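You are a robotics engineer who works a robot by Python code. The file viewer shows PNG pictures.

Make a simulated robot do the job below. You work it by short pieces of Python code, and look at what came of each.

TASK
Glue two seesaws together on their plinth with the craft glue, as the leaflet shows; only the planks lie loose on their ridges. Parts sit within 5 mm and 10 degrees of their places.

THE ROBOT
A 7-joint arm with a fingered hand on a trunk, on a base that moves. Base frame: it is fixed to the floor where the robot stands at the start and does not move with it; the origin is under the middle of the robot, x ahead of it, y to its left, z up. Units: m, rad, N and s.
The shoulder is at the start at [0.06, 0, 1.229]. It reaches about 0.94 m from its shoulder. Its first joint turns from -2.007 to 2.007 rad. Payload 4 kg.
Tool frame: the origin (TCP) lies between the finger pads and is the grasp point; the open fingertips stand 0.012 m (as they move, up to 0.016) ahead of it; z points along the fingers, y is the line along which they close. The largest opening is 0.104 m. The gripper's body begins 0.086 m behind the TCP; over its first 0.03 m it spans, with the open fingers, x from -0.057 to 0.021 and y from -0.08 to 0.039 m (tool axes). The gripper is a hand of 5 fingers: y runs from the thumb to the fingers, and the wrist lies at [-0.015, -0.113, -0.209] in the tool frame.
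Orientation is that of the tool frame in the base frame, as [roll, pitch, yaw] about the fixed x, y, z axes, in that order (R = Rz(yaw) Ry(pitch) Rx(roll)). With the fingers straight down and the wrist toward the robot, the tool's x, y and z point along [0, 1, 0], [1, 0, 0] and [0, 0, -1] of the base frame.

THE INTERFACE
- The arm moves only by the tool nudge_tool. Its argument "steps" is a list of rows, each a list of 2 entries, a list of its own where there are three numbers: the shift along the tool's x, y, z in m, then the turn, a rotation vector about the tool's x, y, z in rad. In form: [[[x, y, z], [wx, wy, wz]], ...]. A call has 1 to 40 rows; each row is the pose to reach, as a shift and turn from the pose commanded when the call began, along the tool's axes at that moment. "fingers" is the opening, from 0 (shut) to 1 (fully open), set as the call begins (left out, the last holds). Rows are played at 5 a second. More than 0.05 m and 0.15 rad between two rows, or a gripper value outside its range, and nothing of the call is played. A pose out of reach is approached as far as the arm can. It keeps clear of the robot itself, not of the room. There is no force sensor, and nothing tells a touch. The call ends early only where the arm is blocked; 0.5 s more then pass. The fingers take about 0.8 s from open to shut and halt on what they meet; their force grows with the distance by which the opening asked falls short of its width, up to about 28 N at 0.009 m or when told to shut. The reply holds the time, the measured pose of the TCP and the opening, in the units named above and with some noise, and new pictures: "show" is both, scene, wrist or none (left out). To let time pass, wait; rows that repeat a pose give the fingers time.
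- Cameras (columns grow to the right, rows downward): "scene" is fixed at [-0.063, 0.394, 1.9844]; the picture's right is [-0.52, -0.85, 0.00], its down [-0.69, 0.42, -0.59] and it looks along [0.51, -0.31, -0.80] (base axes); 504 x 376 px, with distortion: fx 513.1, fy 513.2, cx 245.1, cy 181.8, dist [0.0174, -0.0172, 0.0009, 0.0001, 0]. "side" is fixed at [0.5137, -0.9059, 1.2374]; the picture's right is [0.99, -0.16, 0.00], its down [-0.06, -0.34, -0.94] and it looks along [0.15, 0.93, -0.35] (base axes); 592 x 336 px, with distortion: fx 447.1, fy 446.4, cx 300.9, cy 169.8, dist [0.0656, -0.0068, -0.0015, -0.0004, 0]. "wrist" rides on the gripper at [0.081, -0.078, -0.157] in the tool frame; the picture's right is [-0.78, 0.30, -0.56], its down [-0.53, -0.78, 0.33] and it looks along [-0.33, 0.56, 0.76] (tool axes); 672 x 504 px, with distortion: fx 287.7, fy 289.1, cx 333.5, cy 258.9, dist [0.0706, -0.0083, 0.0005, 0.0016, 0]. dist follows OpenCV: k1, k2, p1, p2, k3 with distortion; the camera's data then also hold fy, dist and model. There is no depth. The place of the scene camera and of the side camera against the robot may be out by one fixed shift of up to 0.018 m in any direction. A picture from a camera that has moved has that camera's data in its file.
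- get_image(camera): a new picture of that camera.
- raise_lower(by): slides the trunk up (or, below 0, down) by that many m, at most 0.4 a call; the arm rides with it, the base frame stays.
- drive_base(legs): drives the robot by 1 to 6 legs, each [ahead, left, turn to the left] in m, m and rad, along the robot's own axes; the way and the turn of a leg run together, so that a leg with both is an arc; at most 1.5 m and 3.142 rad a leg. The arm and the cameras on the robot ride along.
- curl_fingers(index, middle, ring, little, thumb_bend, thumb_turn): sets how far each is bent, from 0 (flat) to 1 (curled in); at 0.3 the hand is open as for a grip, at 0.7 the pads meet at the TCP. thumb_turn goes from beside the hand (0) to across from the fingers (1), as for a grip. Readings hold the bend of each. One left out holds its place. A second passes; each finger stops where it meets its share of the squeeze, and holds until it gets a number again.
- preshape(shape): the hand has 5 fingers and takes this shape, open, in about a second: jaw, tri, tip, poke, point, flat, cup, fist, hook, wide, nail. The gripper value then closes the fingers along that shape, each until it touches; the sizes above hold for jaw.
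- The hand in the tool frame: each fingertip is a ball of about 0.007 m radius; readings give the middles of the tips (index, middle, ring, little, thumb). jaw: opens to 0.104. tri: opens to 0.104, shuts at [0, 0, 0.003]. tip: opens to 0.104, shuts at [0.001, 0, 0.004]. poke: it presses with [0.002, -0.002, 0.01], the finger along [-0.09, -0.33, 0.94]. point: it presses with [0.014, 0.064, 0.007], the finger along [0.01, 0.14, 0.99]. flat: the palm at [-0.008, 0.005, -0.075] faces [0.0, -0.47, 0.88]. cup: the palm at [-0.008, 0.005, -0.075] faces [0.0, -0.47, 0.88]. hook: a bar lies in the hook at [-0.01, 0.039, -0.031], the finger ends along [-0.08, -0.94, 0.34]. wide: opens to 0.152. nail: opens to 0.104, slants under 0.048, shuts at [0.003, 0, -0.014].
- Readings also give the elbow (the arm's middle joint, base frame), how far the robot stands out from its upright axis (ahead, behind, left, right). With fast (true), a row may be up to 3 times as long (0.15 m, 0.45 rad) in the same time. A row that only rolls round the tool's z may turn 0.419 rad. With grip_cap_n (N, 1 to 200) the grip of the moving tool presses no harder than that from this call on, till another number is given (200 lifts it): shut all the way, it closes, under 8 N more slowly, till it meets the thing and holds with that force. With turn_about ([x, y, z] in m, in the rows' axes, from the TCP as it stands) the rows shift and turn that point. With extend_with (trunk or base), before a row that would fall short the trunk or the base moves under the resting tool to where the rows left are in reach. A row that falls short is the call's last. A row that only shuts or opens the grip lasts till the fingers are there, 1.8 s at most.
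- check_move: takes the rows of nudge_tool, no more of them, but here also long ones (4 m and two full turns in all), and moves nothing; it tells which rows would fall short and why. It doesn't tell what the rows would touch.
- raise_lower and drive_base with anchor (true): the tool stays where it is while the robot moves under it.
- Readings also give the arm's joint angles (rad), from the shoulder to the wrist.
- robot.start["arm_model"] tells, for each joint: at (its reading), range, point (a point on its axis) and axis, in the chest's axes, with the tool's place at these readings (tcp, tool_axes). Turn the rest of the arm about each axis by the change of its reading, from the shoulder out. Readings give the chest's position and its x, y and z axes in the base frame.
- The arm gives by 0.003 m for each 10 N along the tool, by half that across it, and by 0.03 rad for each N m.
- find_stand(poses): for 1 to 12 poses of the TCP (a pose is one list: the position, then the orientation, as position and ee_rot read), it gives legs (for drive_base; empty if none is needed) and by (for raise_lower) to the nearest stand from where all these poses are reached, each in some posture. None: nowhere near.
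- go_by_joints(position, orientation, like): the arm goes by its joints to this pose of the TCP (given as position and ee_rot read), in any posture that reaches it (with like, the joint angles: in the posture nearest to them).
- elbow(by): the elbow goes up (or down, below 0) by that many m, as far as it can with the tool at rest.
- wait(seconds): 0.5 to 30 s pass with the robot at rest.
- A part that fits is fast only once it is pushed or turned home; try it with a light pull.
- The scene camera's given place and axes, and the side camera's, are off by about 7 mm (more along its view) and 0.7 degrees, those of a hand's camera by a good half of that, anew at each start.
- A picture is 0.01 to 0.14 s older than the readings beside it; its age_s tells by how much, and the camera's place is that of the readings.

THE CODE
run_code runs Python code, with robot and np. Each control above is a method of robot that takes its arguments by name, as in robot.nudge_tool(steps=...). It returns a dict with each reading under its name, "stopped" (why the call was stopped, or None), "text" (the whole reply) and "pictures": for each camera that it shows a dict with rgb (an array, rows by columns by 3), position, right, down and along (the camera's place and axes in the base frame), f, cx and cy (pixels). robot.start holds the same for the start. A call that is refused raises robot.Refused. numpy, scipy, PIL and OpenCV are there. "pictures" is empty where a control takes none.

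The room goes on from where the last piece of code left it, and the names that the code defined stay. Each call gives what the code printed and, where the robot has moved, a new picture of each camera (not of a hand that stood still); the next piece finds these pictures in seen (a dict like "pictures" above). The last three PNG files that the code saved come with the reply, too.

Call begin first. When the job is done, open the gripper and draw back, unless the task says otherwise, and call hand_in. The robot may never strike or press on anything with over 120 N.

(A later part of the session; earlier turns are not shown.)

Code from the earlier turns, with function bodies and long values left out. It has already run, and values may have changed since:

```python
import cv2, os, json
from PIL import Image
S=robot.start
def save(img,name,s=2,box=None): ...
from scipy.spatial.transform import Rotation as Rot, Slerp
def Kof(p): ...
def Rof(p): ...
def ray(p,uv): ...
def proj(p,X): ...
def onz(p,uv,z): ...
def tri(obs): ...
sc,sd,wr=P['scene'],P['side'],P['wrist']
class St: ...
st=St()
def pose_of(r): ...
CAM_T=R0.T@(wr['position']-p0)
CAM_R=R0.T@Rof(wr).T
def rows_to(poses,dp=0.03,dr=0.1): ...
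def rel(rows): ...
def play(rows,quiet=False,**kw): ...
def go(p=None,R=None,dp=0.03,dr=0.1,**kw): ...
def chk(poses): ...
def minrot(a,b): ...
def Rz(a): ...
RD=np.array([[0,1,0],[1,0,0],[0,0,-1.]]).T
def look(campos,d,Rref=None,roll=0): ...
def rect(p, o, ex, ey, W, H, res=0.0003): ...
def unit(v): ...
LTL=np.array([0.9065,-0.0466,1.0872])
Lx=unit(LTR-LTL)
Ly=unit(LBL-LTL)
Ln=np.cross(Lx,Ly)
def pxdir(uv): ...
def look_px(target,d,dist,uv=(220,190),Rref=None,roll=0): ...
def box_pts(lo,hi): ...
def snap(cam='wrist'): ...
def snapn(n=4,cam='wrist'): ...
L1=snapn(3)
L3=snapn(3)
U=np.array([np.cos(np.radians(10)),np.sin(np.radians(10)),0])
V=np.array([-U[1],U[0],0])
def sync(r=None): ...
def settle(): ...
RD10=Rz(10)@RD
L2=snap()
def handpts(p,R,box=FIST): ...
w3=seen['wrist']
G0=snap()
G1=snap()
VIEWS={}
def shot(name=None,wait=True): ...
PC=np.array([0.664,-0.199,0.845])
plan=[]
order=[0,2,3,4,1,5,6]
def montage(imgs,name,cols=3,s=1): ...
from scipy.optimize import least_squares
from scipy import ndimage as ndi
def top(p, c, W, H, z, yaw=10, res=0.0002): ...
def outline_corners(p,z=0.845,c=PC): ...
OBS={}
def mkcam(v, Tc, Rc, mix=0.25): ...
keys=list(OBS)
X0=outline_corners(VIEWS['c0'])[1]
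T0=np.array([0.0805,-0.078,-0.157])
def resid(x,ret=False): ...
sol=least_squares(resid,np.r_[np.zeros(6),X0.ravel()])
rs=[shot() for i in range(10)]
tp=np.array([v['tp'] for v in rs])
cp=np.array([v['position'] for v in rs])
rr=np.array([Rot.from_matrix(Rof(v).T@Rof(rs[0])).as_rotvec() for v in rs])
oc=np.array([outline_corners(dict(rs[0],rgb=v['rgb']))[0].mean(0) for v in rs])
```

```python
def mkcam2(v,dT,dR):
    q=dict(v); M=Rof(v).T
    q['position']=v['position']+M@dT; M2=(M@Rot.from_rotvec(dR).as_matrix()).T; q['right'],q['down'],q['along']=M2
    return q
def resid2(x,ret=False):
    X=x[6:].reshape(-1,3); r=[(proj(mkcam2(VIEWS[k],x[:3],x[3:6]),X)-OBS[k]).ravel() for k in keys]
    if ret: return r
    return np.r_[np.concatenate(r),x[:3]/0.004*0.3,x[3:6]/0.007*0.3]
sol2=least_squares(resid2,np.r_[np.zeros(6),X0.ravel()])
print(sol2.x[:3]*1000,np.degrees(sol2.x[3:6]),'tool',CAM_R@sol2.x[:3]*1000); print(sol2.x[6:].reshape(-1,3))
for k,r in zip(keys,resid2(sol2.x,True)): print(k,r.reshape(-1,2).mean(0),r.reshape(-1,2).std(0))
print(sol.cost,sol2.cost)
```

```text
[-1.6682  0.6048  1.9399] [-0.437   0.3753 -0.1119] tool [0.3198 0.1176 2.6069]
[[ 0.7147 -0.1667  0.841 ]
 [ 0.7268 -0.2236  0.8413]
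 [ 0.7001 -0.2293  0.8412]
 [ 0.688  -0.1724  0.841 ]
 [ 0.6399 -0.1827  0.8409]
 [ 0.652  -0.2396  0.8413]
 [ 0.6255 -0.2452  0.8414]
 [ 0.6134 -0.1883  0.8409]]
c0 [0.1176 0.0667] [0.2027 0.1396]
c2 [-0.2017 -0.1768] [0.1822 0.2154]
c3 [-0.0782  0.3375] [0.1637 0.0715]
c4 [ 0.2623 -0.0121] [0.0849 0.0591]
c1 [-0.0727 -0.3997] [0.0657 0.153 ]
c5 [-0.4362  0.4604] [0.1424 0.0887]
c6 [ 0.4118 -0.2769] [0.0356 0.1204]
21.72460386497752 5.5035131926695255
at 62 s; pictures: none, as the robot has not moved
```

```python
st.dT,st.dR=sol2.x[:3],sol2.x[3:6]
def upd_nominal():
    vs=list(VIEWS.values())
    st.cT=np.mean([v['tR'].T@(v['raw']['position']-v['tp']) for v in vs],0)
    st.cR=Rot.from_matrix([v['tR'].T@Rof(v['raw']).T for v in vs]).mean().as_matrix()
for v in VIEWS.values(): v['raw']={k:v[k] for k in ('position','right','down','along')}
upd_nominal(); print(st.cT,st.cR)
def fix(v):
    raw=v['raw']; M=Rof(raw).T
    v['position']=raw['position']+M@st.dT
    v['right'],v['down'],v['along']=(M@Rot.from_rotvec(st.dR).as_matrix()).T
    U_,_,V_=np.linalg.svd(M@st.cR.T); v['R']=U_@V_; v['p']=raw['position']-v['R']@st.cT
    return v
for v in VIEWS.values(): fix(v)
def shot(name=None,wait=True,resync=False):
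    if wait: settle()
    r=robot.get_image(camera='wrist'); p=dict(r['pictures']['wrist']); rr=st.last
    p['tp'],p['tR']=pose_of(rr); p['tips']=np.array(rr['fingertips']); p['cmd']=(st.p.copy(),st.R.copy()); p['clock']=rr['clock']
    p['raw']={k:p[k] for k in ('position','right','down','along')}; fix(p)
    if name: VIEWS[name]=p
    if resync: st.p,st.R=p['p'].copy(),p['R'].copy()
    return p
v=shot(resync=True); print(st.p)
def uv2w(u,v_,z=0.83): return u*U+v_*V+np.array([0,0,z])
plan=[]
for nm,u_,v_ in [('t0',0.58,-0.07),('t1',0.72,-0.07),('t2',0.72,0.10),('t3',0.72,0.24),('t4',0.56,0.24),('t5',0.56,0.09)]:
    pp,RR=look_px(uv2w(u_,v_),(0.22,-0.1,-1),0.25,uv=(190,280),Rref=RD10)
    W=handpts(pp,RR)
    print(nm,pp,'minz',W[:,2].min().round(3),'wrist',pp+RR@np.array([-0.015,-0.113,-0.209]))
    plan.append((nm,pp,RR))
print(chk([(a,b) for _,a,b in plan]))
```

```text
[ 0.0804 -0.0781 -0.1571] [[-0.7761 -0.5345 -0.3347]
 [ 0.2958 -0.7772  0.5553]
 [-0.557   0.332   0.7613]]
[ 0.6448 -0.2438  0.9652]
t0 [ 0.6022 -0.0357  0.9193] minz 0.922 wrist [ 0.5148 -0.0327  1.1407]
t1 [ 0.7401 -0.0114  0.9193] minz 0.922 wrist [ 0.6527 -0.0084  1.1407]
t2 [0.7106 0.156  0.9193] minz 0.922 wrist [0.6231 0.1591 1.1407]
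t3 [0.6862 0.2939 0.9193] minz 0.922 wrist [0.5988 0.2969 1.1407]
t4 [0.5287 0.2661 0.9193] minz 0.922 wrist [0.4413 0.2691 1.1407]
t5 [0.5547 0.1184 0.9193] minz 0.922 wrist [0.4673 0.1214 1.1407]
every row is in reach
fingertips at the last pose, as now bent (base frame): [[0.554, 0.132, 0.976], [0.555, 0.116, 0.979], [0.554, 0.102, 0.987], [0.557, 0.091, 0.992], [0.571, 0.143, 0.934]]
at 63 s; pictures: scene, wrist, side
```

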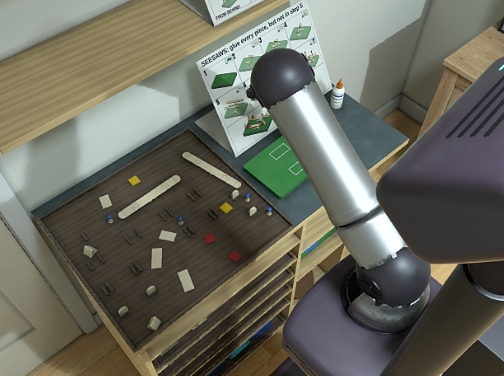

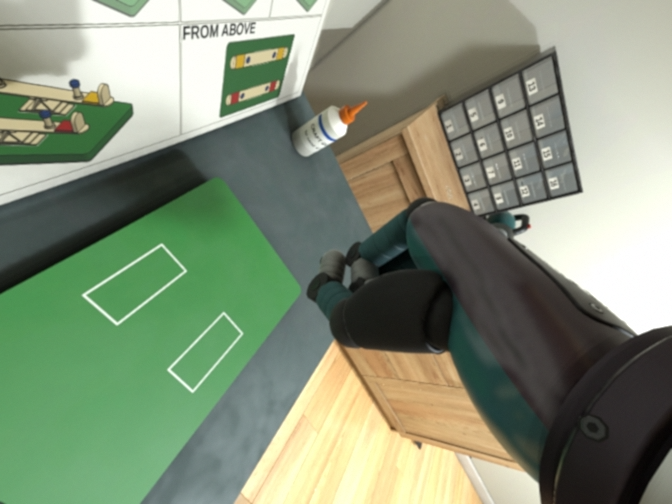

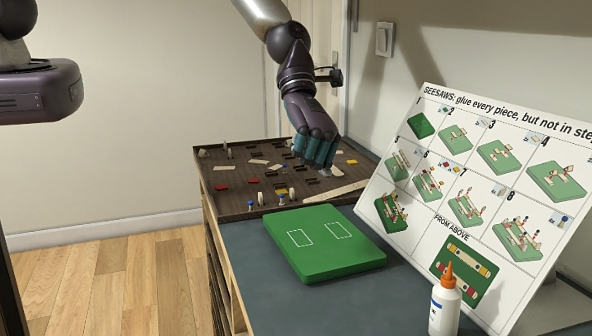

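```python
go([0.60,-0.15,0.97],plan[0][2])
for nm,pp,RR in plan:
    r=go(pp,RR)
    if not st.ok: break
    v=shot(nm); print('  err',(v['p']-pp)*1000,np.degrees(Rot.from_matrix(v['R']@RR.T).as_rotvec()))
montage([VIEWS[k]['rgb'][:,:450] for k in ['t3','t2','t1','t4','t5','t0']],'a.png',3,1.3)
```

```text
t 66.0 pos [ 0.5998 -0.1499  0.9705] err mm [-0.2  0.1  0.5] rot 0.0029 w 0.0
t 67.5 pos [ 0.5999 -0.0348  0.9195] err mm [-2.3  0.9  0.2] rot 0.0029 w 0.0
  err [0.4704 0.5891 0.1349] [-0.0577  0.0194 -0.1205]
t 69.6 pos [ 0.7409 -0.0122  0.9188] err mm [ 0.8 -0.8 -0.5] rot 0.004 w 0.0
  err [ 1.2379 -0.4022 -0.9045] [-0.047   0.0372 -0.1278]
t 72.3 pos [0.7096 0.1575 0.9209] err mm [-1.   1.5  1.6] rot 0.0028 w 0.0
  err [-1.251   0.3069  0.7361] [-0.0963  0.0689 -0.0812]
t 74.4 pos [0.6867 0.2946 0.9202] err mm [0.5 0.7 0.9] rot 0.003 w 0.0
  err [-0.084   0.9594  0.9867] [-0.1018 -0.0447 -0.0488]
t 76.6 pos [0.526  0.2667 0.9224] err mm [-2.7  0.6  3.1] rot 0.0035 w 0.0
  err [-2.7079  1.0294  2.0972] [-0.0396  0.026  -0.1128]
t 78.7 pos [0.5536 0.1176 0.9218] err mm [-1.1 -0.8  2.5] rot 0.0023 w 0.0
  err [-0.6448  0.9859  1.1271] [-0.044   0.0077 -0.0752]
at 79 s; pictures: scene, wrist, side, a.png
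```

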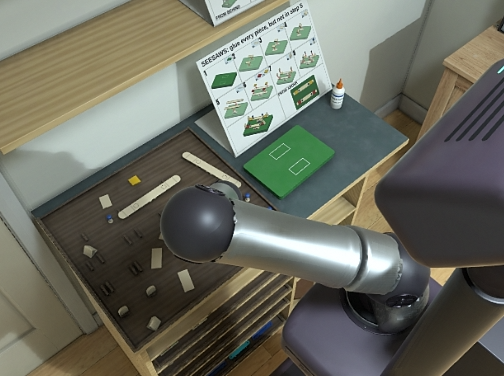

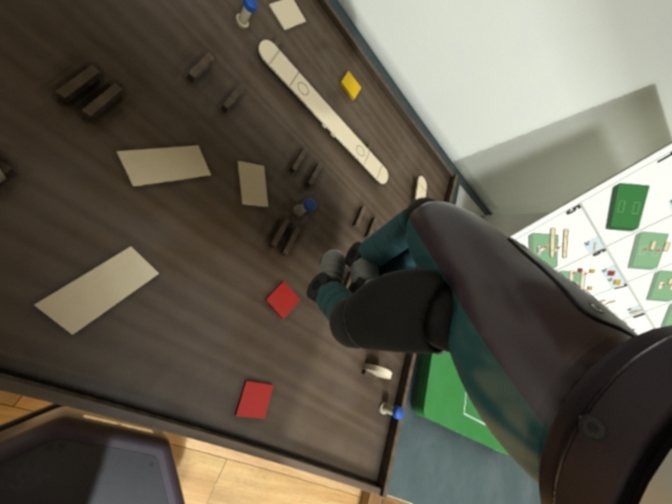

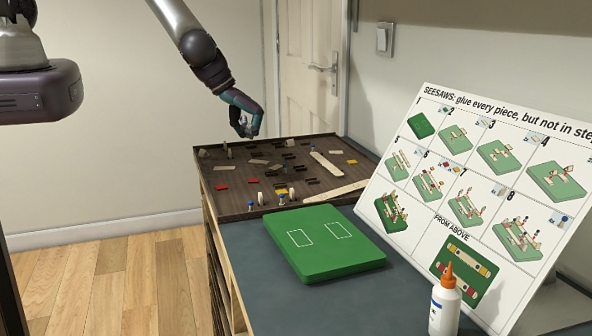

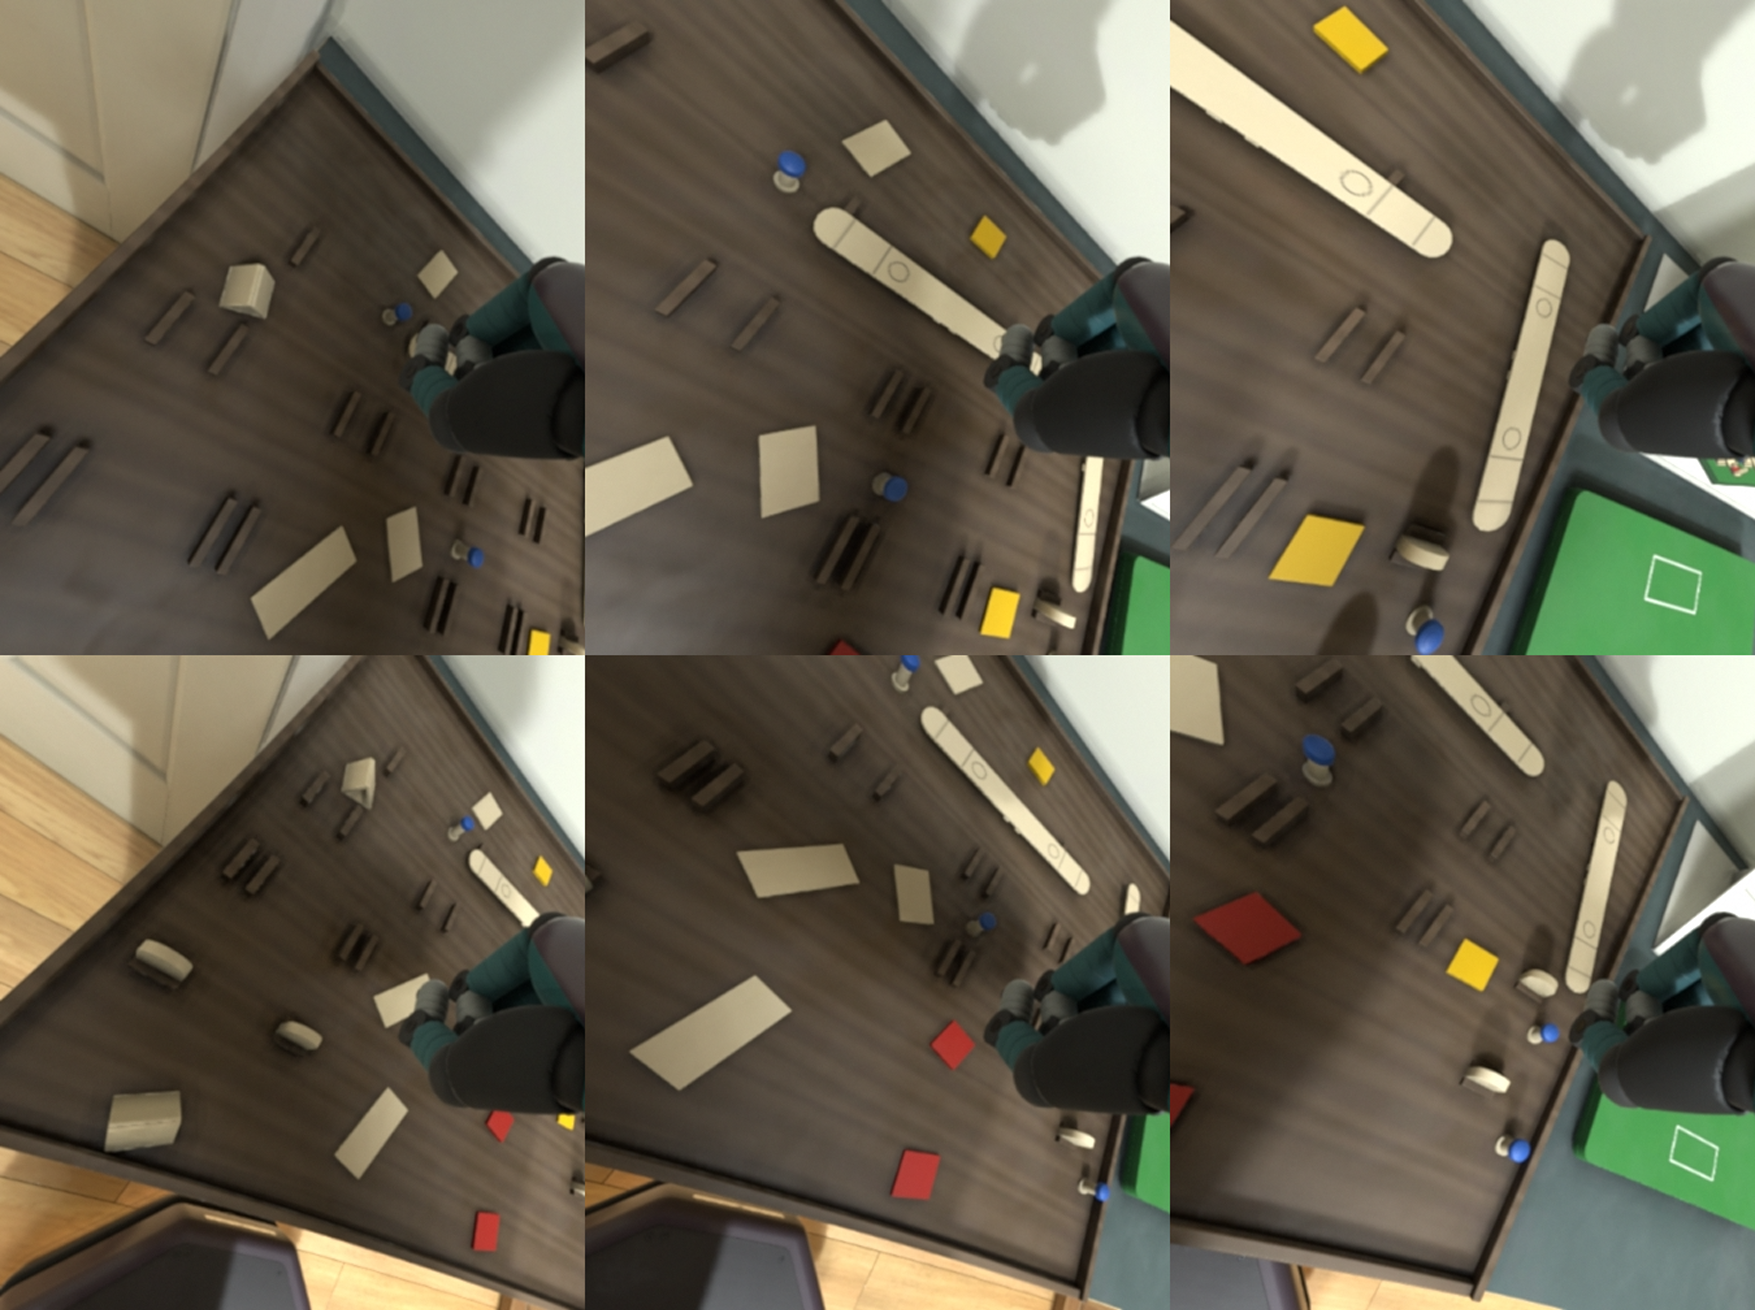

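```python
def gray(i): return cv2.cvtColor(i,cv2.COLOR_RGB2GRAY).astype('f4')
def hp(g,s=12): return cv2.GaussianBlur(g,(0,0),2)-cv2.GaussianBlur(g,(0,0),s)
def zsweep(va,vb,c,W,H,zs,res=0.0004):
    out=[]
    for z in zs:
        a=hp(np.log(gray(top(va,c,W,H,z,res=res)[0])+5));b=hp(np.log(gray(top(vb,c,W,H,z,res=res)[0])+5))
        out.append(np.corrcoef(a.ravel(),b.ravel())[0,1])
    out=np.array(out);return zs[out.argmax()].round(4),out.max().round(2)
zs=np.arange(0.805,0.845,0.0005)
T=VIEWS
for nm,a,b,c in [('red1','t0','t5',(0.59,0.065)),('long','t5','t4',(0.52,0.22)),('short','t2','t5',(0.65,0.18)),('yel','t0','t1',(0.64,-0.01))]:
    print(nm,zsweep(T[a],T[b],c,0.08,0.08,zs))
ims=[top(T[k],uv2w(0.68,0.10),0.56,0.50,0.824,res=0.0008)[0] for k in ['t3','t2','t1','t4','t5','t0']]
montage(ims,'a.png',3,0.9)
```

```text
red1 (np.float64(0.831), np.float64(0.06))
long (np.float64(0.828), np.float64(0.95))
short (np.float64(0.8295), np.float64(0.83))
yel (np.float64(0.844), np.float64(0.19))
at 79 s; pictures: a.png
```

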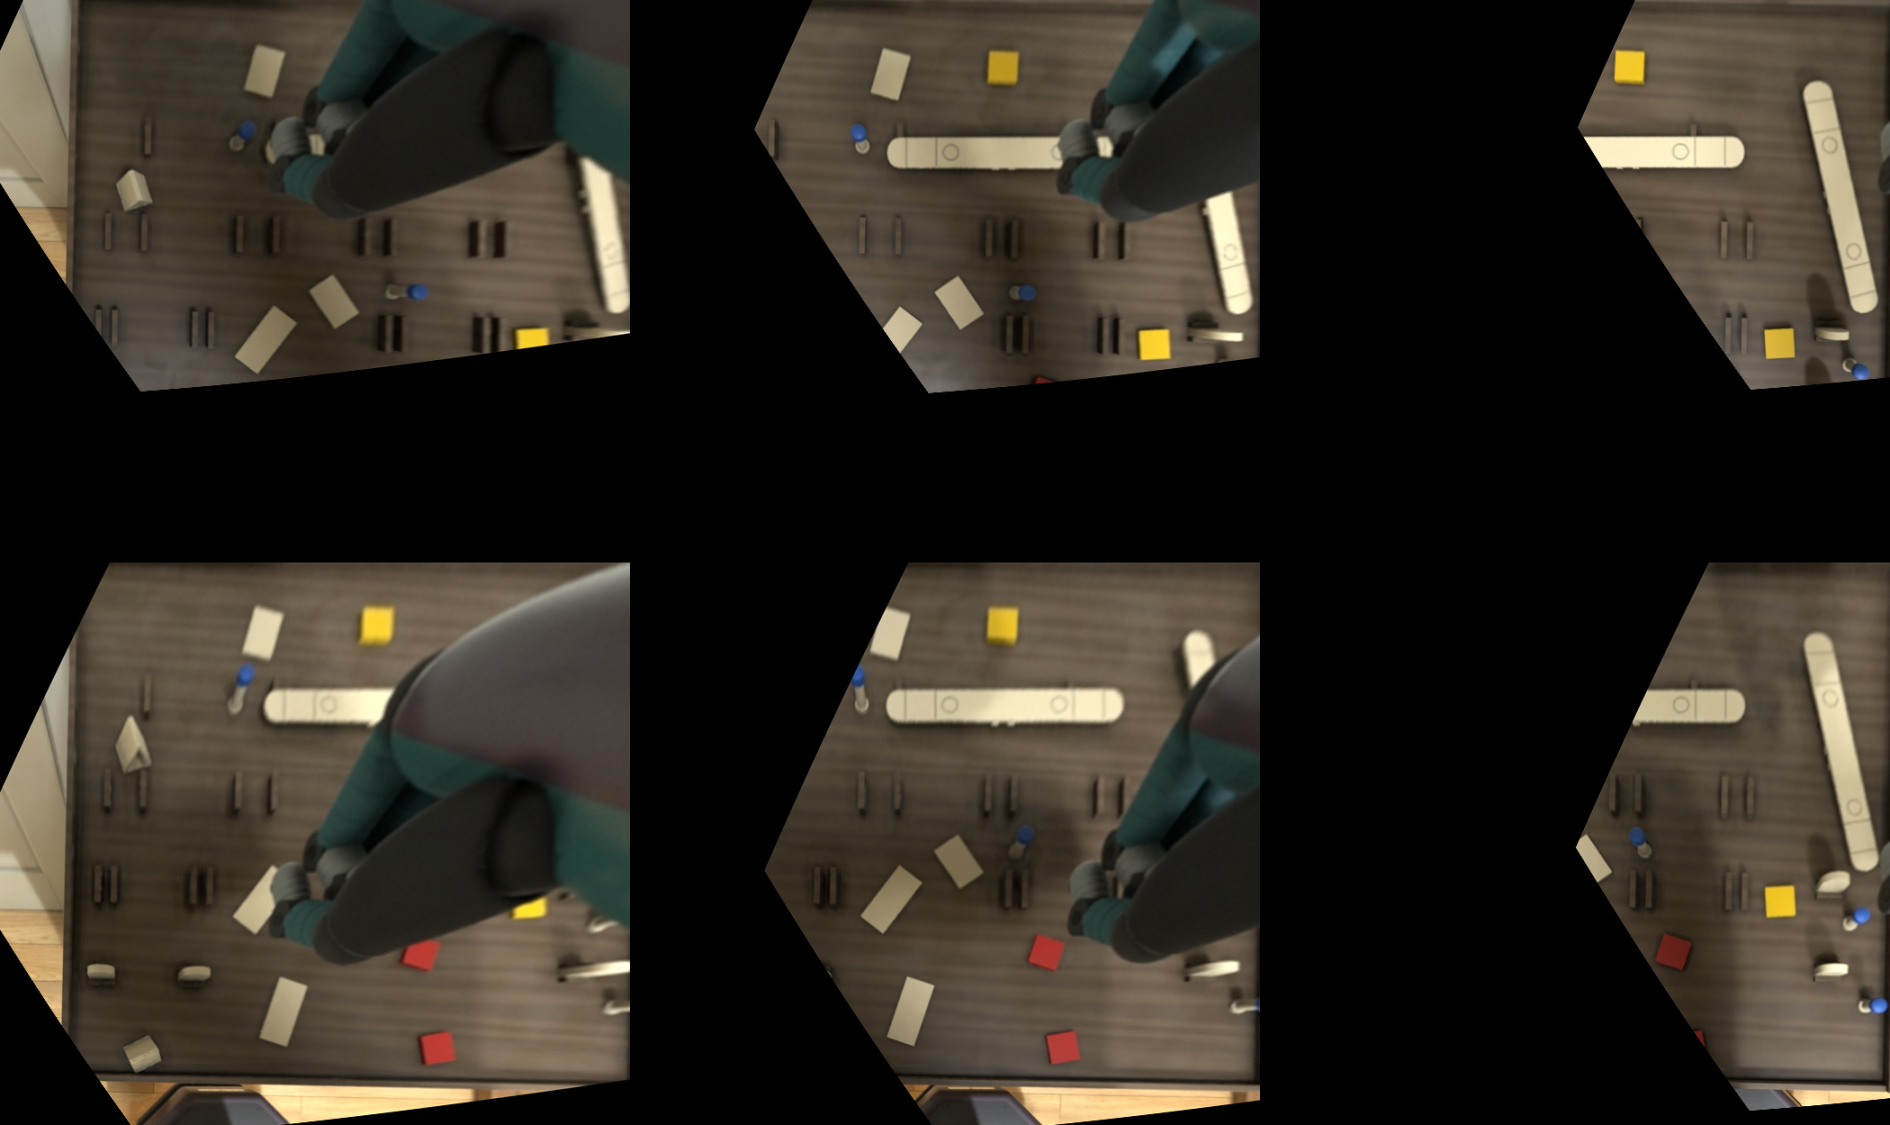

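```python
from scipy.spatial import ConvexHull
def yawM(a): return Rot.from_euler('z',a).as_matrix()
def box_model(L,W,H): return np.array([[x,y,z] for x in(-L/2,L/2) for y in(-W/2,W/2) for z in(0,H)])
def samp(img,pts): 
    return np.stack([ndi.map_coordinates(img[...,c],[pts[...,1],pts[...,0]],order=1,mode='nearest') for c in range(img.shape[2])],-1)
FISTMASK=np.zeros((504,672),'u1')
cv2.fillPoly(FISTMASK,[np.array([(300,290),(318,245),(350,238),(410,195),(440,195),(520,230),(672,330),(672,504),(535,504),(440,360),(335,355),(320,315)])],1)
def edges(v,uv,rad=4,mask=None,step=1.5,minc=12,chan=None):
    h=uv[ConvexHull(uv).vertices]; cen=h.mean(0)
    P_=[];N_=[]
    per=np.linalg.norm(np.roll(h,-1,0)-h,axis=1); cum=np.r_[0,np.cumsum(per)]
    for s in np.arange(0,cum[-1],step):
        i=min(np.searchsorted(cum,s,side='right')-1,len(h)-1); a,b=h[i],h[(i+1)%len(h)]; t=(b-a)/max(per[i],1e-9)
        if per[i]>8 and min(s-cum[i],cum[i+1]-s)<2: continue
        n=np.array([t[1],-t[0]]); q=a+t*(s-cum[i])
        if n@(q-cen)<0:n=-n
        P_.append(q);N_.append(n)
    P_=np.array(P_);N_=np.array(N_)
    ok=(P_[:,0]>5)&(P_[:,0]<v['rgb'].shape[1]-6)&(P_[:,1]>5)&(P_[:,1]<v['rgb'].shape[0]-6)
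    P_,N_=P_[ok],N_[ok]
    if mask is not None and len(P_):
        ok=mask[P_[:,1].astype(int),P_[:,0].astype(int)]==0; P_,N_=P_[ok],N_[ok]
    if len(P_)==0: return P_,N_
    ds=np.arange(-rad,rad+.01,0.25)
    img=v['rgb'].astype('f4')
    f=(img@np.array(chan if chan is not None else [.4,.4,.2],'f4'))[...,None]
    pr=samp(f,P_[:,None]+ds[None,:,None]*N_[:,None])[...,0]
    g=-ndi.gaussian_filter1d(pr,2.0,axis=1,order=1,mode='nearest')*4
    k=g.argmax(1); ok=(k>0)&(k<len(ds)-1)&(g.max(1)>minc/3)
    i=np.arange(len(k))[ok];k=k[ok]
    a,b,c=g[i,k-1],g[i,k],g[i,k+1]; off=ds[k]+0.25*0.5*(a-c)/(a-2*b+c-1e-9)
    return P_[ok]+off[:,None]*N_[ok],N_[ok]
def hull_dist(uv,E):
    eq=ConvexHull(uv).equations
    return (E@eq[:,:2].T+eq[:,2]).max(1)
def fit_sil(views,model,x0,prior=None,rads=(7,4,2.5,2),masks=None,chan=None,minc=12,verbose=False):
    x=np.array(x0,float); x0=x.copy()
    for rad in rads:
        Es=[edges(v,proj(v,model(x)),rad,mask=(masks[i] if isinstance(masks,list) else masks),chan=chan,minc=minc)[0] for i,v in enumerate(views)]
        def res(y):
            r=[hull_dist(proj(v,model(y)),E) for v,E in zip(views,Es) if len(E)]
            if prior is not None: r.append((y-x0)/np.array(prior))
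            return np.concatenate(r)
        s=least_squares(res,x,loss='soft_l1',f_scale=0.4,x_scale=np.array(prior) if prior is not None else 1.0); x=s.x
    rms=[(len(E),round(float(np.median(np.abs(hull_dist(proj(v,model(x)),E)))),2)) if len(E) else (0,0) for v,E in zip(views,Es)]
    return x,rms
def overlay(v,ptsets,half=40,s=5,cen=None,col=(255,0,255)):
    uvs=[proj(v,p_) for p_ in ptsets]; c=np.round(np.vstack(uvs).mean(0) if cen is None else cen).astype(int)
    M=np.array([[s,0,-(c[0]-half)*s],[0,s,-(c[1]-half)*s]],float)
    im=cv2.warpAffine(v['rgb'],M,(2*half*s,2*half*s),flags=cv2.INTER_CUBIC)
    for uv in uvs:
        q=(uv-(c-half))*s
        if len(q)>2: cv2.polylines(im,[np.round(q[ConvexHull(q,qhull_options='QJ').vertices]*16).astype(np.int32)],True,col,1,cv2.LINE_AA,4)
        else:
            for a in q: cv2.drawMarker(im,tuple(int(t) for t in np.round(a)),col,cv2.MARKER_CROSS,12,1)
    return im
def visible(v,X,mask=FISTMASK,m=15):
    if ((np.array(X)-v['position'])@v['along'])<0.05: return False
    uv=proj(v,X)[0]
    return m<uv[0]<672-m and m<uv[1]<504-m and mask[int(uv[1]),int(uv[0])]==0 and np.linalg.norm(np.array(X)-v['position'])<0.42
TV=[VIEWS[k] for k in ['t0','t1','t2','t3','t4','t5']]
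flat={'sA':(0.867,0.144,0.042,-16),'sB':(0.6615,0.083,0.042,33),'lA':(0.628,0.1435,0.056,-37),'lB':(0.530,0.128,0.056,-18),
 'yA':(0.870,0.048,0.026,-2),'yB':(0.625,-0.082,0.026,2),'rA':(0.583,0.010,0.026,-18),'rB':(0.499,-0.005,0.026,8)}
PARTS={};ims=[]
for k,(u_,v_,L,yw) in flat.items():
    c=uv2w(u_,v_,0.828); vs=[v for v in TV if visible(v,c)]
    # rough: centre from best view
    def model(x): return box_model(x[4],x[5],x[6])@yawM(x[3]).T+[x[0],x[1],x[2]-x[6]]
    x,rms=fit_sil(vs,model,[c[0],c[1],0.828,np.radians(yw+10),L,0.026,0.002],prior=[.01,.01,.01,.3,.005,.005,.002],masks=FISTMASK,chan=[1,0,0],rads=(8,6,4,2.5,2))
    print(k,x[:3],round(np.degrees(x[3]),1),x[4:]*1000,rms); PARTS[k]=x
    ims+= [overlay(v,[model(x)],half=50,s=3) for v in vs[:3]]
montage(ims,'a.png',6)
```

```text
sA [0.8221 0.2956 0.8293] -5.9 [39.2958 24.8703  1.5863] [(85, 0.13), (55, 0.43)]
sB [0.636  0.2023 0.8297] 44.2 [39.9559 25.008   0.5811] [(131, 0.07), (88, 1.0), (81, 0.34)]
lA [0.5938 0.2542 0.8297] -27.6 [55.9212 24.5792  1.6478] [(155, 0.1), (143, 0.14)]
lB [0.5003 0.2211 0.8284] -8.7 [55.9372 25.1456  0.794 ] [(112, 0.09), (194, 0.07)]
yA [0.8452 0.2002 0.8295] 7.3 [26.122  24.3648  2.3828] [(96, 0.06), (48, 0.27)]
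yB [0.6307 0.0296 0.831 ] 13.1 [24.9894 24.8464  1.304 ] [(68, 0.59), (125, 0.08), (66, 0.28)]
rA [0.5723 0.1132 0.8291] -8.3 [25.1546 25.0193  1.6778] [(128, 0.14), (58, 0.42)]
rB [0.4921 0.0856 0.8316] 19.8 [24.7972 24.3047  1.407 ] [(50, 0.09), (74, 0.09)]
at 79 s; pictures: a.png
```

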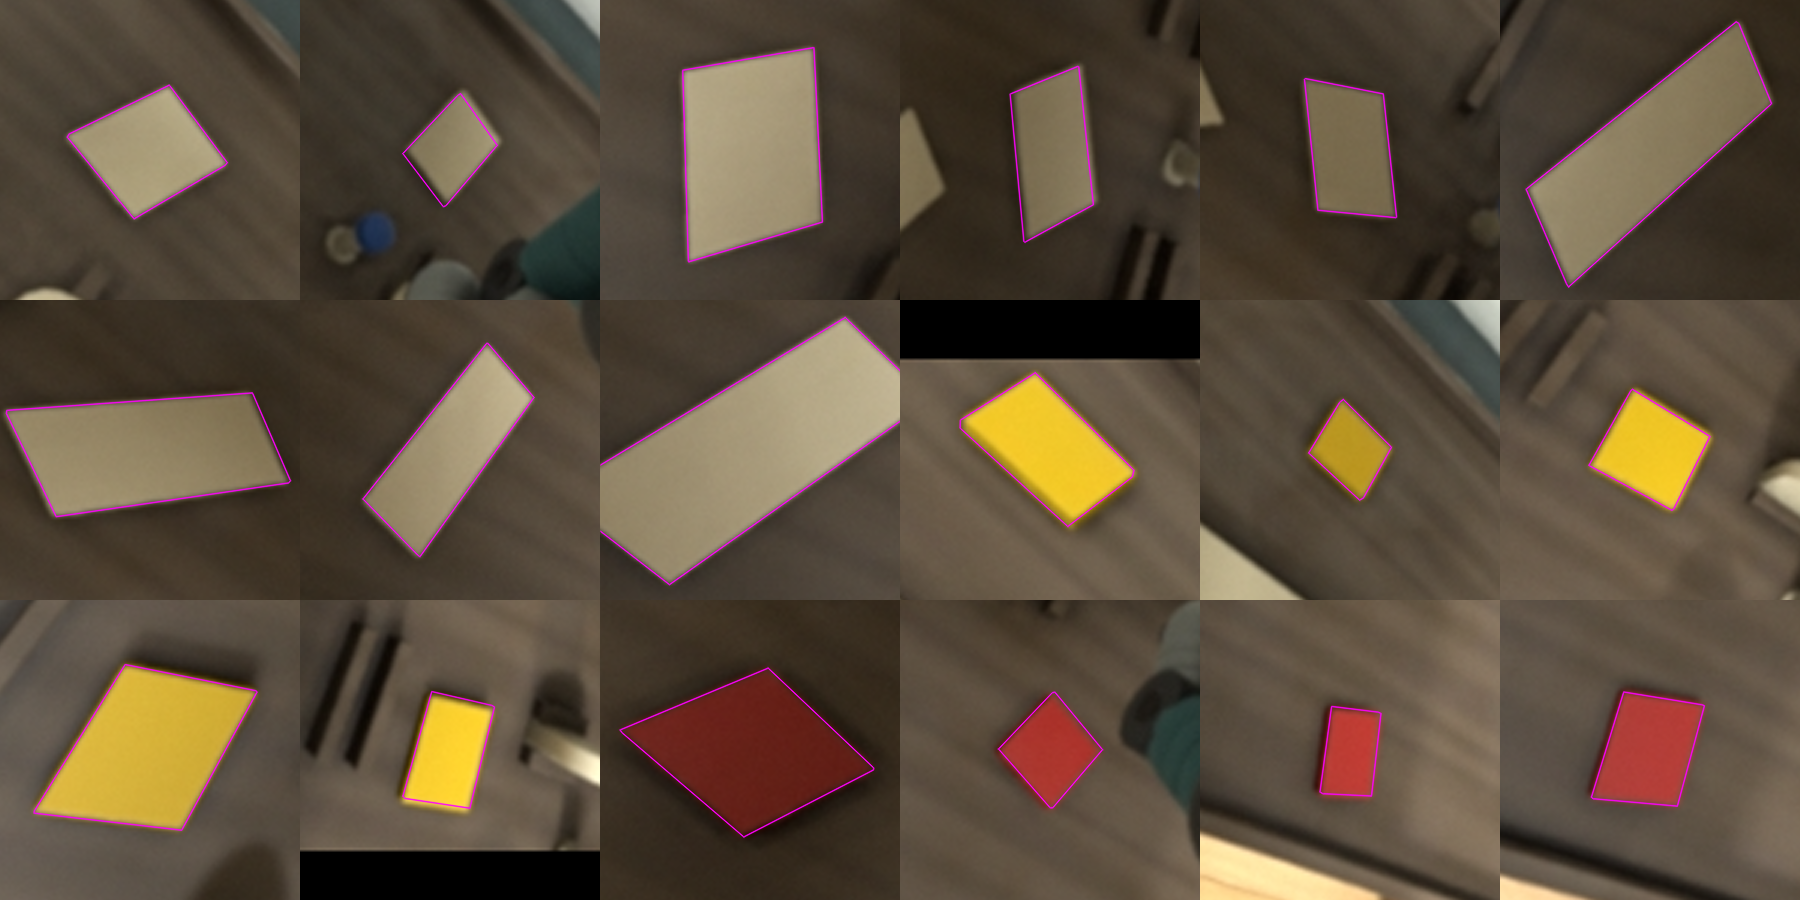

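```python
extra={'L1':L1,'L2':L2,'L3':L3,'G0':G0,'G1':G1,'w3':w3}
CV={k:VIEWS[k] for k in ['c0','c1','c2','c3','c4','c5','c6']}
for k,v in extra.items():
    q=dict(v); q['raw']={kk:np.array(v[kk]) for kk in ('position','right','down','along')}; CV[k]=fix(q)
res_=0.0005; O=LTL-0.01*Lx-0.01*Ly
def rmask(v):
    q=dict(v); q['rgb']=np.repeat(((1-cv2.dilate(FISTMASK,np.ones((9,9))))*255)[...,None],3,2).astype('u1'); return rect(q,O,Lx,Ly,0.44,0.32,res_)[...,0]>250
RI={k:(gray(rect(v,O,Lx,Ly,0.44,0.32,res_)),rmask(v)) for k,v in CV.items()}
def hpf(g): 
    g=np.log(g+10); return cv2.GaussianBlur(g,(0,0),1.8)-cv2.GaussianBlur(g,(0,0),7)
HI={k:hpf(g) for k,(g,m) in RI.items()}
tracks=[]
hs=16;sr=18
for ref in ['L3','L2','L1']:
    g,m=RI[ref]; me=cv2.erode(m.astype('u1'),np.ones((2*hs+9,2*hs+9)))
    me[:60]=0;me[-50:]=0;me[:,:45]=0;me[:,-45:]=0
    pts=cv2.goodFeaturesToTrack(HI[ref],60,0.05,30,mask=me,blockSize=15).reshape(-1,2).astype(int)
    for x_,y_ in pts:
        tm=HI[ref][y_-hs:y_+hs+1,x_-hs:x_+hs+1]; tr={ref:(x_,y_)}
        for k in CV:
            if k==ref: continue
            a=(slice(y_-hs-sr,y_+hs+sr+1),slice(x_-hs-sr,x_+hs+sr+1))
            if not RI[k][1][y_-hs-6:y_+hs+7,x_-hs-6:x_+hs+7].all(): continue
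            cc=cv2.matchTemplate(HI[k][a],tm,cv2.TM_CCOEFF_NORMED); j,i=np.unravel_index(cc.argmax(),cc.shape)
            if cc.max()<0.88 or not(0<i<2*sr and 0<j<2*sr): continue
            dx=0.5*(cc[j,i-1]-cc[j,i+1])/(cc[j,i-1]-2*cc[j,i]+cc[j,i+1]); dy=0.5*(cc[j-1,i]-cc[j+1,i])/(cc[j-1,i]-2*cc[j,i]+cc[j+1,i])
            tr[k]=(x_+i-sr+dx,y_+j-sr+dy)
        if len(tr)>=3: tracks.append({k:proj(CV[k],O+res_*(a*Lx+b*Ly))[0] for k,(a,b) in tr.items()})
for i in range(8): tracks.append({k:OBS[k][i] for k in keys})
print(len(tracks),{k:sum(k in t for t in tracks) for k in CV})
def camx(v,x):
    q=mkcam2(dict(v,**v['raw']),x[:3],x[3:6])
    if len(x)>6:
        q['f']=wr['f']*(1+x[6]);q['fy']=wr['fy']*(1+x[7]);q['cx']=wr['cx']+x[8];q['cy']=wr['cy']+x[9];q['dist']=wr['dist']+np.array([x[10],0,0,0,0])
    return q
tidx={k:[i for i,t in enumerate(tracks) if k in t] for k in CV}; tuv={k:np.array([tracks[i][k] for i in tidx[k]]) for k in CV}
def ba(x,ret=False):
    cams={k:camx(v,x) for k,v in CV.items() if tidx[k]}
    A=np.zeros((len(tracks),3,3));b=np.zeros((len(tracks),3))
    for k,c in cams.items():
        d=ray(c,tuv[k]); M=np.eye(3)-d[:,:,None]*d[:,None,:]; A[tidx[k]]+=M; b[tidx[k]]+=M@c['position']
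    X=np.linalg.solve(A,b[...,None])[...,0]
    r={k:proj(c,X[tidx[k]])-tuv[k] for k,c in cams.items()}
    if ret: return r,X
    return np.concatenate([a.ravel()*min(1,np.sqrt(15/len(a))) for a in r.values()])
for n in (6,11):
    x0=np.r_[st.dT,st.dR,np.zeros(5)][:n]
    s=least_squares(ba,x0,loss='soft_l1',f_scale=0.4,x_scale=np.array([.001]*6+[.002,.002,1,1,.005])[:n])
    r,X=ba(s.x,True); print(n,s.cost,s.x[:3]*1000,np.degrees(s.x[3:6]),s.x[6:],'plinth',X[-8:].mean(0))
    print({k:(np.round(a.mean(0),2).tolist(),round(float(np.median(np.linalg.norm(a,axis=1))),2)) for k,a in r.items()})
    if n==6: s6=s
    else: s11=s
```

```text
144 {'c0': 76, 'c1': 97, 'c2': 65, 'c3': 48, 'c4': 56, 'c5': 48, 'c6': 35, 'L1': 93, 'L2': 69, 'L3': 85, 'G0': 27, 'G1': 12, 'w3': 101}
6 48.856444083622925 [0.3181 1.8524 2.6434] [-0.234   0.1042  0.0097] [] plinth [ 0.6701 -0.2064  0.8423]
{'c0': ([-0.36, 0.28], 0.39), 'c1': ([-0.09, -0.18], 0.29), 'c2': ([0.43, -0.95], 1.16), 'c3': ([0.04, -0.01], 0.43), 'c4': ([0.22, -0.01], 0.37), 'c5': ([-0.09, 0.47], 0.59), 'c6': ([-0.11, -0.67], 0.76), 'L1': ([0.53, 0.84], 1.05), 'L2': ([-0.12, 0.1], 0.39), 'L3': ([-0.56, -0.06], 0.59), 'G0': ([1.25, -0.08], 1.26), 'G1': ([0.57, 1.14], 1.42), 'w3': ([-0.0, -0.05], 0.19)}
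11 42.2041703633847 [1.1761 2.177  0.4617] [-0.3153  0.2339  0.0406] [0.0046 0.0039 1.3342 0.7741 0.0054] plinth [ 0.6701 -0.2064  0.8425]
{'c0': ([-0.39, 0.32], 0.49), 'c1': ([0.09, -0.17], 0.31), 'c2': ([0.21, -0.77], 0.87), 'c3': ([-0.16, -0.14], 0.29), 'c4': ([0.28, 0.02], 0.52), 'c5': ([-0.1, 0.46], 0.57), 'c6': ([-0.3, -0.75], 0.91), 'L1': ([0.66, 0.64], 0.95), 'L2': ([-0.2, 0.05], 0.44), 'L3': ([-0.51, -0.17], 0.57), 'G0': ([0.68, -0.4], 0.7), 'G1': ([0.22, 0.97], 1.1), 'w3': ([-0.03, 0.05], 0.2)}
at 79 s; pictures: none, as the robot has not moved
```

```python
upd_nominal(); print(st.cT)
def blend(v,wp,wr_):
    raw=v['raw']; M=Rof(raw).T; U_,_,V_=np.linalg.svd(M@st.cR.T); Rc=U_@V_
    R=Rot.from_rotvec(wr_*Rot.from_matrix(v['tR']@Rc.T).as_rotvec()).as_matrix()@Rc
    p=(1-wp)*(raw['position']-R@st.cT)+wp*v['tp']
    return p,R
CV0=dict(CV)
for wp,wr_ in [(0,0),(0.25,0),(0.5,0),(0.25,0.25),(0.5,0.5),(0,0.5),(0.75,0.5),(1,1)]:
    CV={}
    for k in ['c0','c1','c2','c3','c4','c5','c6']:
        v=VIEWS[k]; p_,R_=blend(v,wp,wr_); M=(R_@st.cR).T
        CV[k]=dict(v,raw={'position':p_+R_@st.cT,'right':M[0],'down':M[1],'along':M[2]})
    tr_all=globals().setdefault('tracks_all',list(tracks))
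    tracks=[{k:u for k,u in t.items() if k in CV} for t in tr_all]; tracks=[t for t in tracks if len(t)>=3]
    tidx={k:[i for i,t in enumerate(tracks) if k in t] for k in CV}; tuv={k:np.array([tracks[i][k] for i in tidx[k]]) for k in CV}
    s=least_squares(ba,np.r_[st.dT,st.dR],loss='soft_l1',f_scale=0.4,x_scale=np.array([.001]*6))
    r,X=ba(s.x,True); print(wp,wr_,round(s.cost,1),s.x[:3]*1000,np.degrees(s.x[3:6]),'plinth',X[-8:].mean(0))
```

```text
[ 0.0806 -0.0775 -0.157 ]
0 0 13.1 [-1.035  -0.0358  2.0874] [-0.572   0.3885  0.0502] plinth [ 0.6703 -0.2061  0.8425]
0.25 0 11.8 [-1.2626  0.1516  1.909 ] [-0.5605  0.4044  0.0923] plinth [ 0.6702 -0.2058  0.8424]
0.5 0 12.9 [-1.4945  0.3288  1.7089] [-0.5506  0.4247  0.1334] plinth [ 0.6702 -0.2056  0.8423]
0.25 0.25 11.2 [-1.1556  0.4062  2.0442] [-0.4856  0.3629  0.0589] plinth [ 0.6701 -0.2058  0.8424]
0.5 0.5 11.9 [-1.2605  0.8009  1.9977] [-0.4177  0.3421  0.0867] plinth [ 0.67   -0.2055  0.8424]
0 0.5 13.0 [-0.9057  0.5217  2.3475] [-0.4019  0.3111 -0.0432] plinth [ 0.6701 -0.2059  0.8425]
0.75 0.5 14.9 [-1.5265  0.9139  1.7615] [-0.4299  0.3685  0.1449] plinth [ 0.67   -0.2053  0.8422]
1 1 19.4 [-1.5894  1.3943  1.7935] [-0.346   0.3231  0.1858] plinth [ 0.6698 -0.205   0.8421]
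at 79 s; pictures: none, as the robot has not moved
```

```python
st.dT=np.array([-1.05,0.5,2.05])*1e-3; st.dR=np.radians([-0.46,0.35,0.04])
st.cT=np.array([0.0806,-0.0776,-0.157])
def fix(v):
    p_,R_=blend(v,0.3,0.3); v['p'],v['R']=p_,R_
    M=R_@st.cR
    v['position']=p_+R_@st.cT+M@st.dT
    v['right'],v['down'],v['along']=(M@Rot.from_rotvec(st.dR).as_matrix()).T
    return v
for v in VIEWS.values(): fix(v)
plan=[]
for nm,T_,dd,dist,uv,yaw in [('k1',uv2w(0.794,0.047,0.833),U*1+np.array([0,0,-0.55]),0.19,(130,330),10),
                            ('k2',uv2w(0.761,0.262,0.838),U*1+0.3*V+np.array([0,0,-0.7]),0.17,(130,330),25),
                            ('k3',uv2w(0.585,-0.14,0.84),U*0.8-0.6*V+np.array([0,0,-0.7]),0.18,(130,330),-25)]:
    pp,RR=look_px(T_,dd,dist,uv=uv,Rref=Rz(yaw)@RD)
    W=handpts(pp,RR)
    print(nm,pp,RR[:,2],'minz',W[:,2].min().round(3),'umax',(W@U).max().round(3),'clearL',(-(W-LTL)@Ln).min().round(3),'wrist',pp+RR@np.array([-0.015,-0.113,-0.209]),'cam',pp+RR@CAM_T)
    plan.append((nm,pp,RR))
print(chk([(a,b) for _,a,b in plan]))
```

```text
k1 [0.791  0.0959 0.894 ] [ 0.7964  0.088  -0.5983] minz 0.859 umax 0.812 clearL -0.012 wrist [0.5591 0.0548 0.9285] cam [0.6098 0.1553 0.9246]
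k2 [0.7649 0.3187 0.8856] [ 0.6858  0.2909 -0.6671] minz 0.854 umax 0.839 clearL -0.04 wrist [0.5572 0.2163 0.9407] cam [0.5778 0.3267 0.9327]
k3 [ 0.5768 -0.123   0.8972] [ 0.6272 -0.3809 -0.6794] minz 0.866 umax 0.58 clearL 0.19 wrist [ 0.3699 -0.0216  0.9569] cam [0.4689 0.0304 0.9432]
would fall short: row 1, 2, 3 (row 1: the arm would meet the robot's body; short by 0.14 m and 0.611 rad; another posture of the arm reaches the last pose; with extend_with the robot looks for a place from which the rows are in reach)
fingertips at the last pose, as now bent (base frame): [[0.54, -0.095, 0.933], [0.53, -0.108, 0.933], [0.518, -0.118, 0.934], [0.51, -0.127, 0.938], [0.585, -0.104, 0.923]]
at 79 s; pictures: scene, wrist, side
```

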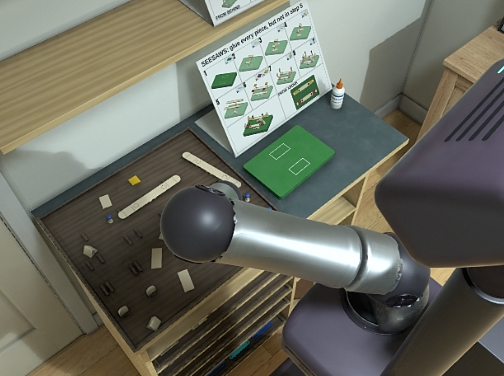

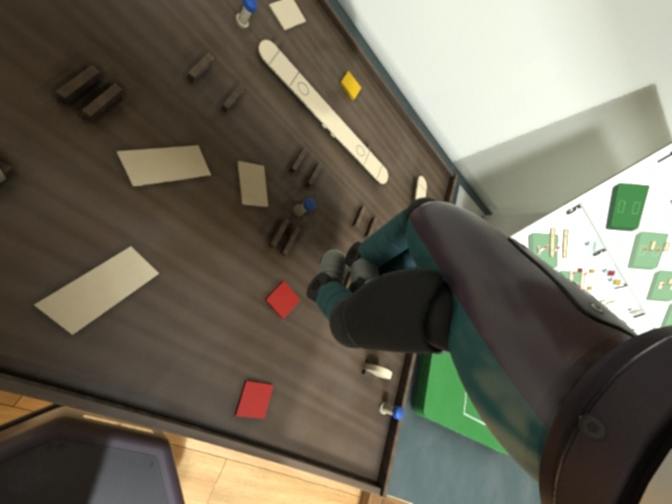

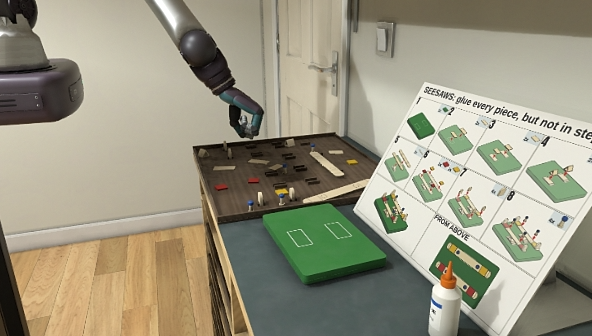

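```python
AM=S['arm_model']; AQ=np.array(AM['at']);AP=np.array(AM['point']);AA=np.array([unit(a) for a in AM['axis']]);ALIM=np.array(AM['range'])
print(st.last['text'])
def fk(q,ch=None,full=False):
    ch=ch or st.last
    R=np.eye(3);t=np.zeros(3);pts=[];axs=[]
    for i in range(7):
        pts.append(R@AP[i]+t);axs.append(R@AA[i])
        Ri=Rot.from_rotvec(AA[i]*(q[i]-AQ[i])).as_matrix()
        t=t+R@(AP[i]-Ri@AP[i]);R=R@Ri
    C=np.array(ch['chest axes']).T;c=np.array(ch['chest position'])
    p=C@(R@np.array(AM['tcp'])+t)+c;Rt=C@R@np.array(AM['tool_axes']).T
    if full: return p,Rt,np.array(pts)@C.T+c,np.array(axs)@C.T
    return p,Rt
print(fk(st.last['joint angles'],full=True))
def crop(v,X,half=30,s=6): 
    c=np.round(proj(v,X)[0]).astype(int); M=np.array([[s,0,-(c[0]-half)*s],[0,s,-(c[1]-half)*s]],float)
    im=cv2.warpAffine(v['rgb'],M,(2*half*s,2*half*s),flags=cv2.INTER_CUBIC)
    return im
def bright(im,g=0.7): return (255*(im/255.)**g).astype('u1')
ims=[crop(T['t3'],uv2w(0.761,0.262,0.838),36,5),crop(T['t4'],uv2w(0.761,0.262,0.838),36,5),crop(T['t4'],uv2w(0.493,0.254,0.838),36,5),crop(T['t4'],uv2w(0.564,0.29,0.838),36,5),crop(T['t4'],uv2w(0.564,0.207,0.838),36,5),
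crop(VIEWS['c3'],uv2w(0.637,-0.127,0.838),36,5),crop(VIEWS['c3'],uv2w(0.605,-0.144,0.838),36,5),crop(T['t0'],uv2w(0.67,0.035,0.838),36,5),crop(T['t5'],uv2w(0.794,0.047,0.83),36,5),crop(T['t1'],uv2w(0.794,0.047,0.83),36,5)]
montage([bright(i) for i in ims],'a.png',5)
```

```text
clock: 79.2
position: [0.5536, 0.1174, 0.9216]
ee_rot: [-3.018, 0.137, 1.708]
gripper_width: 0.0
shape: fist
bend: [1.0, 1.0, 1.0, 1.0, 0.86, 0.85]
fingertips: [[0.0066, -0.0048, -0.0573], [-0.0104, -0.0067, -0.0586], [-0.0251, -0.0096, -0.0626], [-0.0371, -0.0107, -0.0669], [0.0198, 0.0179, -0.0186]]
joint angles: [-0.93, 1.018, -0.805, 2.08, 2.196, 0.337, -1.6]
elbow: [0.2794, 0.2519, 1.4123]
trunk travel left (down, up): [-0.81, 0.18]
robot x, y, heading: [0.0889, -0.0222, 0.169]
stands out: [0.535, 0.276, 0.324, 0.276]
chest position: [0.092, -0.0243, 1.2285]
chest axes: [[0.9853, 0.1709, -0.0013], [-0.1709, 0.9853, -0.0015], [0.001, 0.0017, 1.0]]
(array([0.5539, 0.1185, 0.9203]), array([[-0.1352,  0.9853, -0.1047],
       [ 0.9814,  0.1186, -0.1511],
       [-0.1364, -0.1232, -0.983 ]]), array([[ 0.1504, -0.0139,  1.1285],
       [ 0.1503, -0.0138,  1.2285],
       [ 0.1908,  0.0662,  1.2835],
       [ 0.285 ,  0.2524,  1.4117],
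       [ 0.343 ,  0.2107,  1.3254],
       [ 0.466 ,  0.122 ,  1.142 ],
       [ 0.5017,  0.1185,  1.0819]]), array([[-0.0004, -0.002 , -1.    ],
       [-0.892 ,  0.4521, -0.0005],
       [ 0.3849,  0.7602,  0.5234],
       [-0.4475,  0.6497, -0.6146],
       [ 0.5172, -0.3726, -0.7705],
       [ 0.8535,  0.157 ,  0.4969],
       [ 0.5093, -0.0492, -0.8592]]))
at 79 s; pictures: a.png
```

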